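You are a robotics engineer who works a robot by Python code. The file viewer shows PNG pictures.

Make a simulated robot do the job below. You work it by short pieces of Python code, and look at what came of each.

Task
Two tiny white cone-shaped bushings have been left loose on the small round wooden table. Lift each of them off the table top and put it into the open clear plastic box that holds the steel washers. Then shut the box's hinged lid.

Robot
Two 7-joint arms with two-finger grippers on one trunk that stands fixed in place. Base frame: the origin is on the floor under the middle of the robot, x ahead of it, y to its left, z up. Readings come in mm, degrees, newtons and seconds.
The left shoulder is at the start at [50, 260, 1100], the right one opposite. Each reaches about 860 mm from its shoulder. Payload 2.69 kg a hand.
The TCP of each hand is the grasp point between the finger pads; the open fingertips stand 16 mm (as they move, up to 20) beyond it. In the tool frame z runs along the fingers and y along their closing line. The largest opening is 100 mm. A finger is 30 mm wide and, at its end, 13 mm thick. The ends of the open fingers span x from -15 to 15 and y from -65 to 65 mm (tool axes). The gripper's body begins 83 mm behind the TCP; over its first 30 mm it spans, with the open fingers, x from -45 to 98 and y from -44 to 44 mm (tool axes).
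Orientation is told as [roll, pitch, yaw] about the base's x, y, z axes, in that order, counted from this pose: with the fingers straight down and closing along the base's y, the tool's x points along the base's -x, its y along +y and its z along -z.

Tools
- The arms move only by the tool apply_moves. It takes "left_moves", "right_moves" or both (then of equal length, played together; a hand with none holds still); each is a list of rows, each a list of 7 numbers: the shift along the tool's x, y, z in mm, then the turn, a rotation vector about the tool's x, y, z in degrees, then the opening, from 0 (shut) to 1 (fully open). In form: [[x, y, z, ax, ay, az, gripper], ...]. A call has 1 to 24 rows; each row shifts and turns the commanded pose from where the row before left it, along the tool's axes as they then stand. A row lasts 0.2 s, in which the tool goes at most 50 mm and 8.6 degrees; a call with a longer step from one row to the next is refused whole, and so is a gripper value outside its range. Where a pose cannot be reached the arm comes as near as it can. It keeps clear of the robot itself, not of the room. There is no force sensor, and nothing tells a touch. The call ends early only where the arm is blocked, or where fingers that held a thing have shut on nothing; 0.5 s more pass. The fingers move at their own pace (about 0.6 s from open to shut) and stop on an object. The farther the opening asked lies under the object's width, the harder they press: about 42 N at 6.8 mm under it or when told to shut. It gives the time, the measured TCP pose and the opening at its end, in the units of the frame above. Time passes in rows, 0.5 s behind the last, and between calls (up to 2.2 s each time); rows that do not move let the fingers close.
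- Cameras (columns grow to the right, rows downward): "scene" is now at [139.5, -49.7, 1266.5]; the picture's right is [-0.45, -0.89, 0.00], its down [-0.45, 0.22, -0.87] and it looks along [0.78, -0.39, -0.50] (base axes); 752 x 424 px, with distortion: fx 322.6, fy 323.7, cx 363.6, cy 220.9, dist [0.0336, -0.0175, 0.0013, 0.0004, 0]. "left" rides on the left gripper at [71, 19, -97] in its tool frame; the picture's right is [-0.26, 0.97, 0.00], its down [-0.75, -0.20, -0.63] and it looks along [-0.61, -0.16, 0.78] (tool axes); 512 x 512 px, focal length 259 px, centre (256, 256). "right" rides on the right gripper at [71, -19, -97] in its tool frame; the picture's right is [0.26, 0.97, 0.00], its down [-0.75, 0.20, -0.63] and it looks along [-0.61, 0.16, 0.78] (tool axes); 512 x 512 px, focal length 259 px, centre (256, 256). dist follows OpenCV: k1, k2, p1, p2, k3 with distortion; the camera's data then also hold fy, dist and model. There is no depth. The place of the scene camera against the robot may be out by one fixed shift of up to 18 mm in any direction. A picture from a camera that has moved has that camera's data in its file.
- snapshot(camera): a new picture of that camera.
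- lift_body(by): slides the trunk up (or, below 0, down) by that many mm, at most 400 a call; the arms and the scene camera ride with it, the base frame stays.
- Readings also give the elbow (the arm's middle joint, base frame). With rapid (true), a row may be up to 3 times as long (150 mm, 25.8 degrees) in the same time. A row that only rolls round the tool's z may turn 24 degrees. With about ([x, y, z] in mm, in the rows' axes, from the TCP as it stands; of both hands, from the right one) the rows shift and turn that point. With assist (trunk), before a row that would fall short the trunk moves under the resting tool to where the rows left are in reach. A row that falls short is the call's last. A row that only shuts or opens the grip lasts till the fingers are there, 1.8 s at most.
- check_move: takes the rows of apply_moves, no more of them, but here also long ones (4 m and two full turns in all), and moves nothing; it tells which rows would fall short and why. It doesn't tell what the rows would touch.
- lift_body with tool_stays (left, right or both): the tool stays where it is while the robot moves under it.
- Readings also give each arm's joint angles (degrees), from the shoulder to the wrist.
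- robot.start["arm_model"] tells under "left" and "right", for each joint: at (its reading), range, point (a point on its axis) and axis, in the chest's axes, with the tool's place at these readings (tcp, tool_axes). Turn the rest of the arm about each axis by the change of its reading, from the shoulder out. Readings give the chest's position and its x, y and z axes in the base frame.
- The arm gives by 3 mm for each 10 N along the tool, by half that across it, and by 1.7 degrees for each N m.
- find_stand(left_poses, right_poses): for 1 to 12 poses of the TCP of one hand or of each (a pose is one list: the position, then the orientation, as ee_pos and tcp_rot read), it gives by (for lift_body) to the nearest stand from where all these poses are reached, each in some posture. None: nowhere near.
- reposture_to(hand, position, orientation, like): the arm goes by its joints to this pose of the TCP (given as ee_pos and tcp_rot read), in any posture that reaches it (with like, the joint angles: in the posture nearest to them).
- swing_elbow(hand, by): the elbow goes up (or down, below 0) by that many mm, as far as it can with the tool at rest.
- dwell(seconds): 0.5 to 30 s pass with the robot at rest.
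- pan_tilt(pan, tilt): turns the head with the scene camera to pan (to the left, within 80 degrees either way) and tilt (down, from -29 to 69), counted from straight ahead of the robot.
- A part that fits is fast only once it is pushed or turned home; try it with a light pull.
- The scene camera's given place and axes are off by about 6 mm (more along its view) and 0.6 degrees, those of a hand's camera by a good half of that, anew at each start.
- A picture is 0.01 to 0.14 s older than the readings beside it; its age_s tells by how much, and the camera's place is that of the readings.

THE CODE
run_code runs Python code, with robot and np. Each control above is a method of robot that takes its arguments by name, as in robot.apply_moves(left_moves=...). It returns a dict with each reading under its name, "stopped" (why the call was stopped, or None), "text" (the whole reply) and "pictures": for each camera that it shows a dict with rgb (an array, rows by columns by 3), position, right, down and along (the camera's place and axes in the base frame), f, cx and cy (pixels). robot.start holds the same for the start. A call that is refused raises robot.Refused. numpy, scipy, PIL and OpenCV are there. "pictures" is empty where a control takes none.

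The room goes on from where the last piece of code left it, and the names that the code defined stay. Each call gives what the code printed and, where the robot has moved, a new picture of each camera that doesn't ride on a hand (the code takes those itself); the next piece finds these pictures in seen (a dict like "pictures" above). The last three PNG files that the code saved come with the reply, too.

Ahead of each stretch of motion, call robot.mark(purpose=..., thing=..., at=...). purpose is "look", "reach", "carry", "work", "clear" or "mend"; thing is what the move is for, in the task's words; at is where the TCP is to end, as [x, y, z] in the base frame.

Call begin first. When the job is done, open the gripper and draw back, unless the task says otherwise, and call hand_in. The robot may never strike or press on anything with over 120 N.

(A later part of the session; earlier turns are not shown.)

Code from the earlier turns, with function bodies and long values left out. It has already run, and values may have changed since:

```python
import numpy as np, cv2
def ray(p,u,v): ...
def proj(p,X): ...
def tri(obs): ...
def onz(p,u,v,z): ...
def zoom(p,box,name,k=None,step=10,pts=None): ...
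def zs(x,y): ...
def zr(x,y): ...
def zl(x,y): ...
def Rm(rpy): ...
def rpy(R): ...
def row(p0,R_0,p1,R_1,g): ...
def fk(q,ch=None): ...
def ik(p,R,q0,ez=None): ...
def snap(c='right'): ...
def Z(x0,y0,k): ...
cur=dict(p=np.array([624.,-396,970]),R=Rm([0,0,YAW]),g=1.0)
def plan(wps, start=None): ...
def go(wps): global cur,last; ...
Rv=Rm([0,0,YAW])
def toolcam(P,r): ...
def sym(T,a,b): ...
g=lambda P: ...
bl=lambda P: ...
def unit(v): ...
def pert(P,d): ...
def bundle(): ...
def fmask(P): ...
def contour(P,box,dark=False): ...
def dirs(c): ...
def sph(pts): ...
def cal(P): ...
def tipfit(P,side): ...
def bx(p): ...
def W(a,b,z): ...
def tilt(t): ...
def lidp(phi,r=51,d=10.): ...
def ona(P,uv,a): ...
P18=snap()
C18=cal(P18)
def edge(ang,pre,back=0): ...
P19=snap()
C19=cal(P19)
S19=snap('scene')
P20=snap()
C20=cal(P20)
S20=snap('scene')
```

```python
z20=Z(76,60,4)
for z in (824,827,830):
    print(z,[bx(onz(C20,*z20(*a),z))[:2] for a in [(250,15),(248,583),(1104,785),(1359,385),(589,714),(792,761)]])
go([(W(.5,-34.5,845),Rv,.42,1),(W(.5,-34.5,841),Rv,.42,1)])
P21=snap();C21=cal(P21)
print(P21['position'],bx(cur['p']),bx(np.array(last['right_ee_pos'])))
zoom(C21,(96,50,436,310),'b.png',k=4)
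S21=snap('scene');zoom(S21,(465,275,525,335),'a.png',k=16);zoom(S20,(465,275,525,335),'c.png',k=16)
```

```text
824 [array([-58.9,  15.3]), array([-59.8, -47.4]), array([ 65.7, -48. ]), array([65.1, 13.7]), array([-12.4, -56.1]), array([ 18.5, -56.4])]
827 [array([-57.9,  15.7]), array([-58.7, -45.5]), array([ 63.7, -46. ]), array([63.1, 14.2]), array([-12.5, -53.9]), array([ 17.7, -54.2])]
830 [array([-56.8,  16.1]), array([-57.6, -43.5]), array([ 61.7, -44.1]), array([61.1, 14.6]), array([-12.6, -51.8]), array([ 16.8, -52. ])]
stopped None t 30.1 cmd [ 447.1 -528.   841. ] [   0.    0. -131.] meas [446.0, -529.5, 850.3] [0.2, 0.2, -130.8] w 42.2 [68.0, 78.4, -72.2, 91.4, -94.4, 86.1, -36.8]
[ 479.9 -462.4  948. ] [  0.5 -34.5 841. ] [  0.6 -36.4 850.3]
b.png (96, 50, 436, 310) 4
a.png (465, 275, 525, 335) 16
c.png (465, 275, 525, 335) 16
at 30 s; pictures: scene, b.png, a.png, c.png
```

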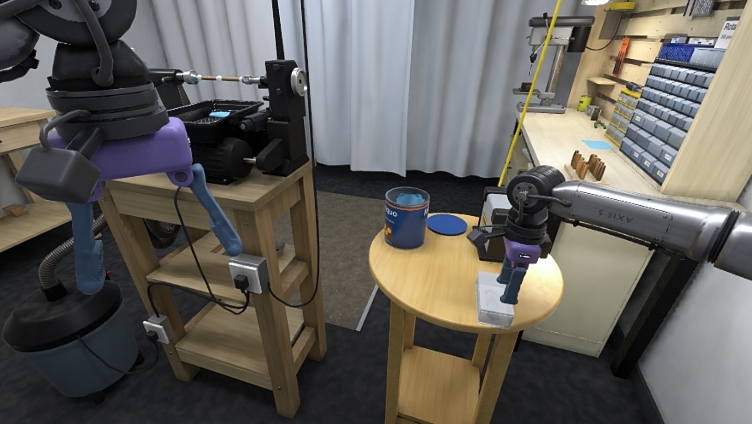

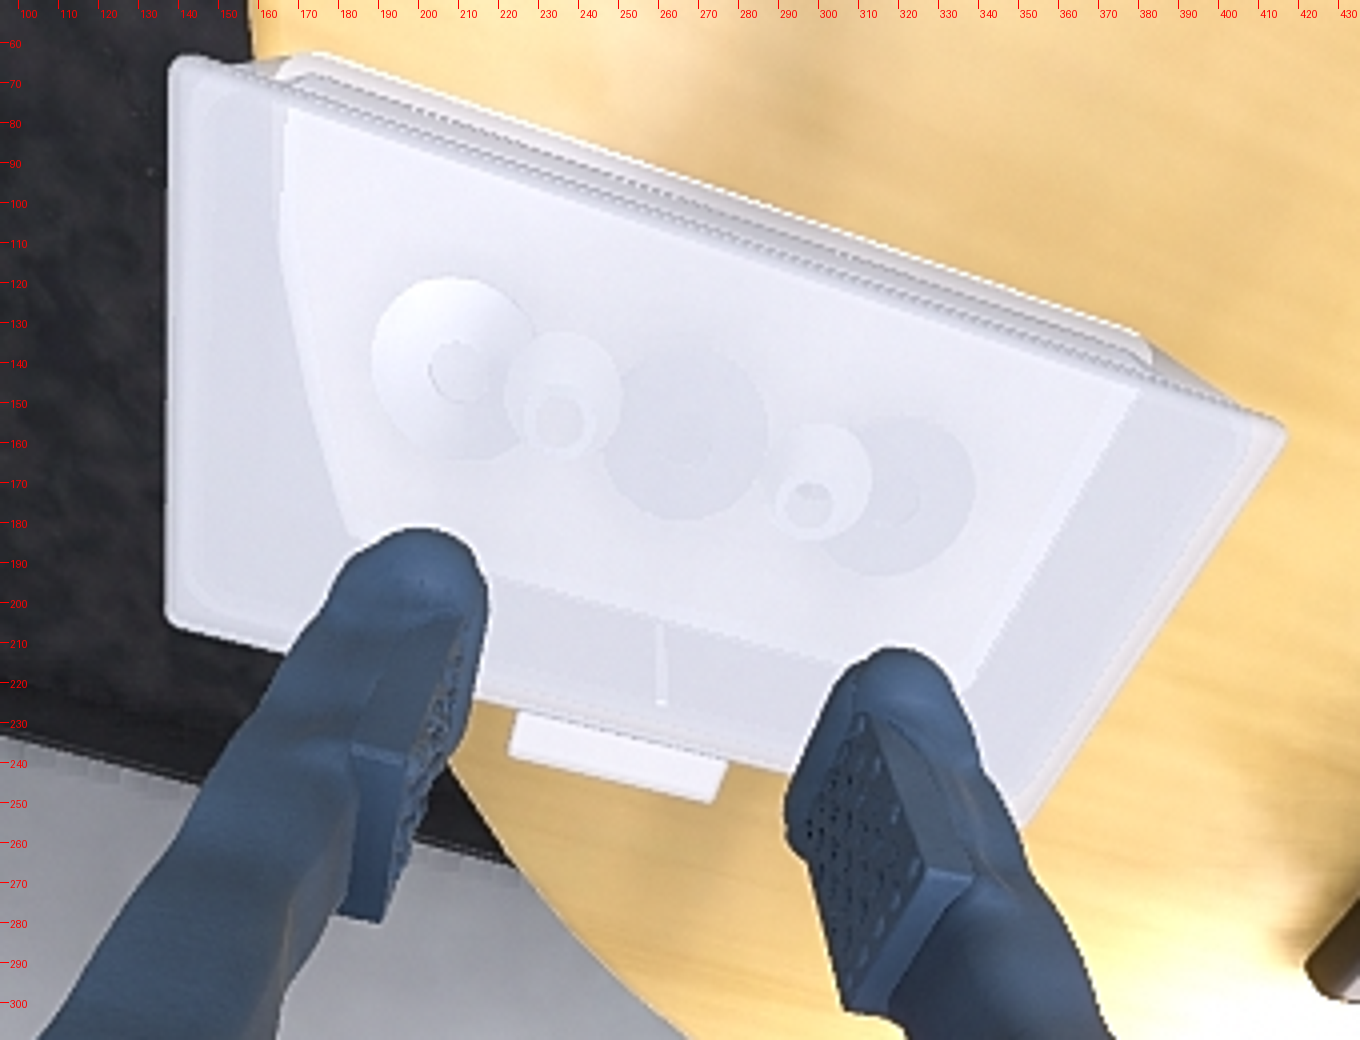

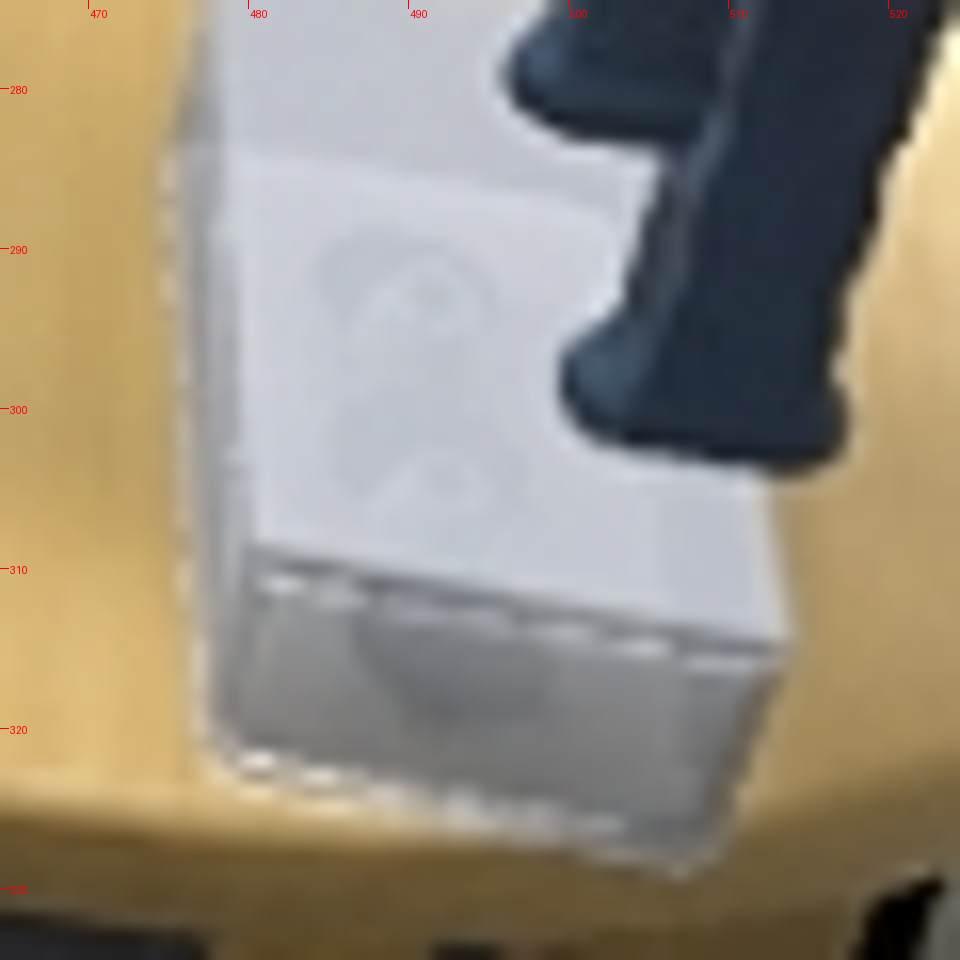

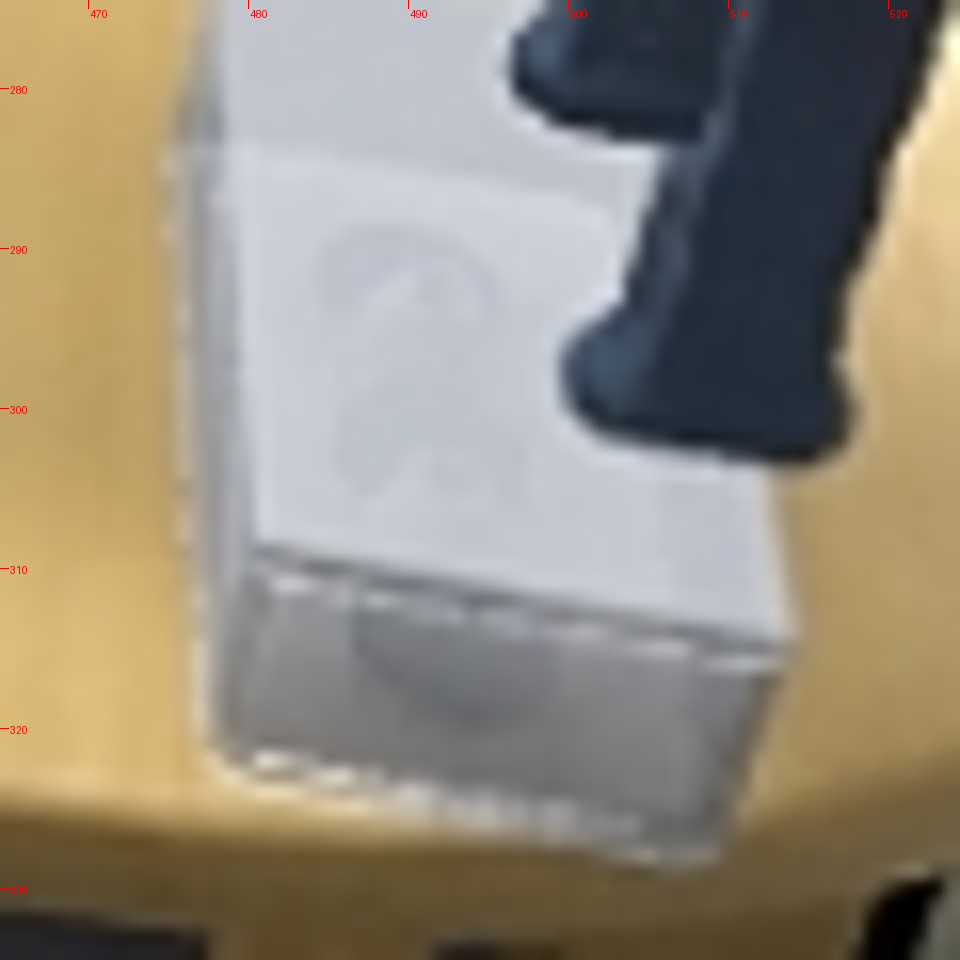

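```python
robot.mark(purpose='clear',thing="box's hinged lid",at=list(map(float,W(-10,-30,965))))
go([(W(.5,-34.5,860),Rv,.42,1),(W(-2,-34,895),Rv,.6,1),(W(-6,-32,935),Rv,.85,1),(W(-10,-30,965),Rv,1.,1)])
P22=snap();C22=cal(P22)
zoom(C22,(150,40,390,220),'b.png',k=5,pts=[W(-56.8,16.1,830),W(-57.6,-43.5,830),W(61.7,-44.1,830),W(61.1,14.6,830),W(-12.5,-53.9,827),W(17.7,-54.2,827)])
S22=snap('scene');zoom(S22,(465,265,535,335),'a.png',k=14);zoom(S22,(350,170,590,350),'c.png',k=5)
```

```text
stopped None t 31.3 cmd [ 442.2 -517.7  965. ] [   0.    0. -131.] meas [442.4, -519.2, 966.4] [0.2, 0.2, -130.8] w 99.7 [81.6, 78.4, -68.2, 93.8, -90.9, 103.4, -34.3]
b.png (150, 40, 390, 220) 5
a.png (465, 265, 535, 335) 14
c.png (350, 170, 590, 350) 5
at 31 s; pictures: scene, b.png, a.png, c.png
```

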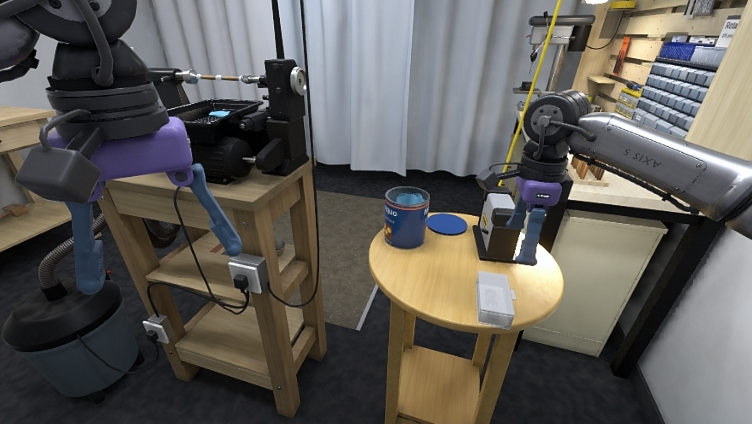

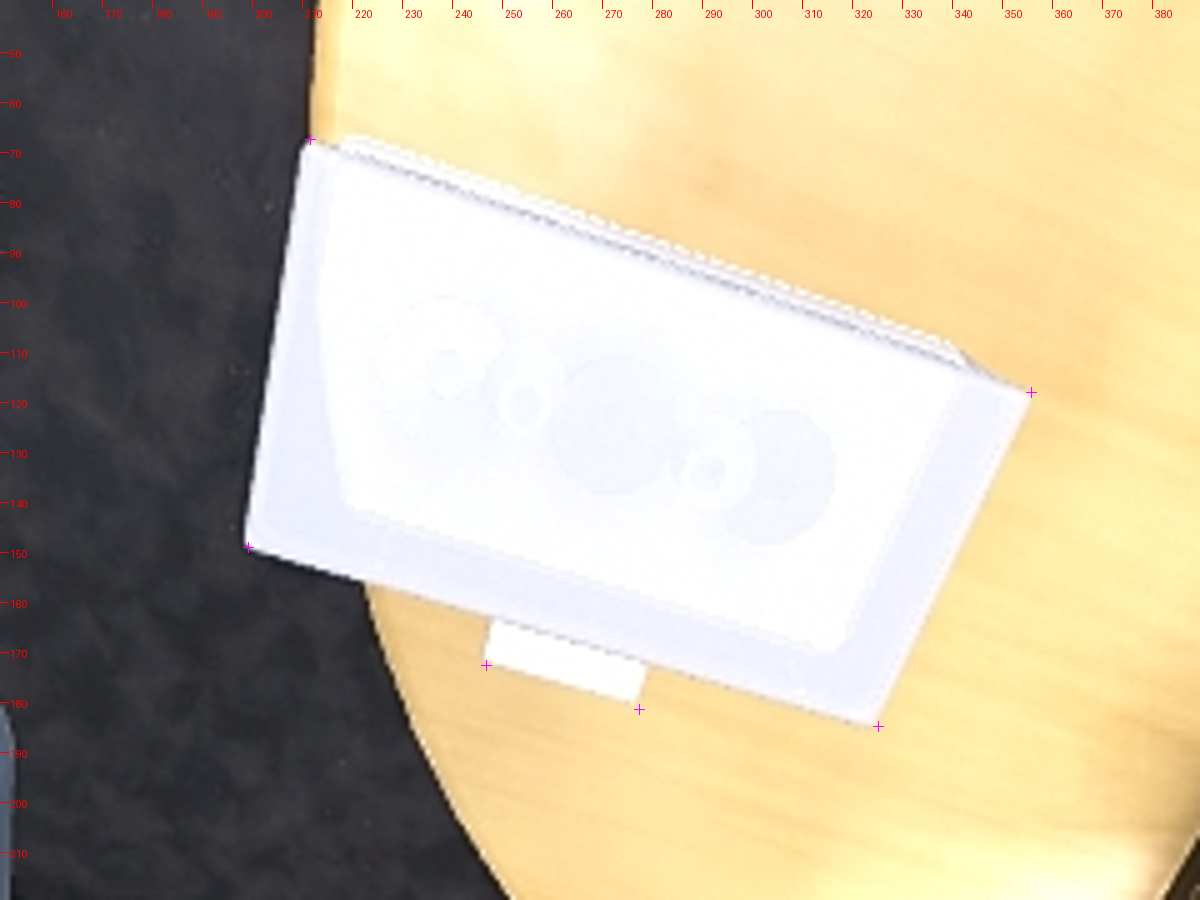

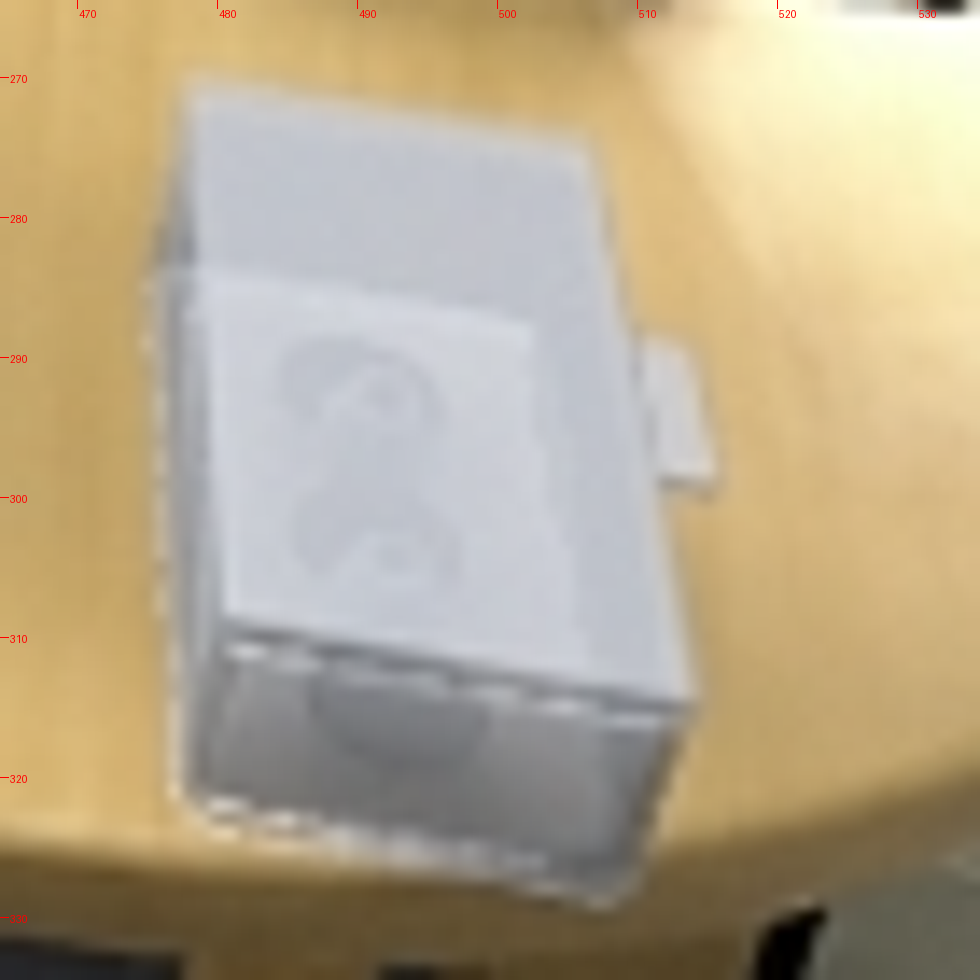

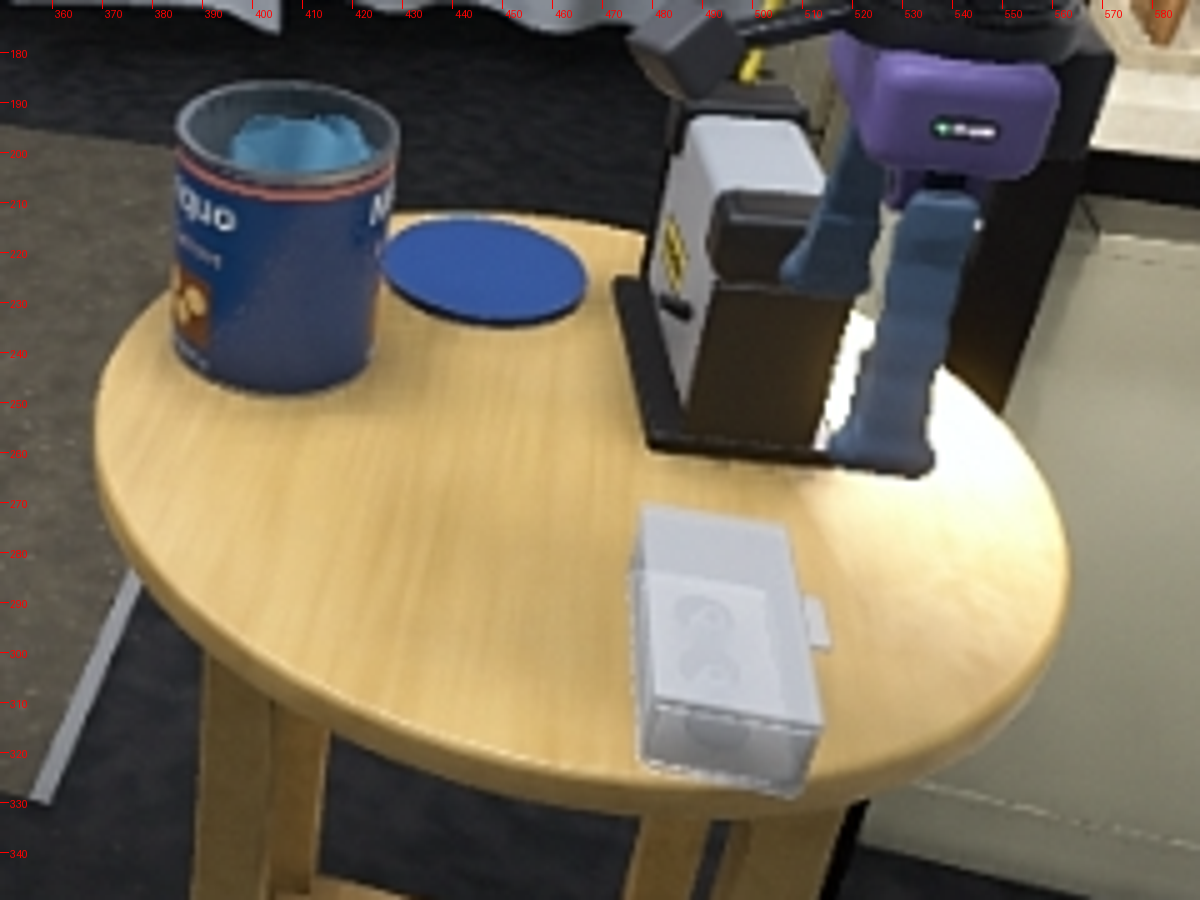

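Request:
hand_in()

```text
Handed in.
```

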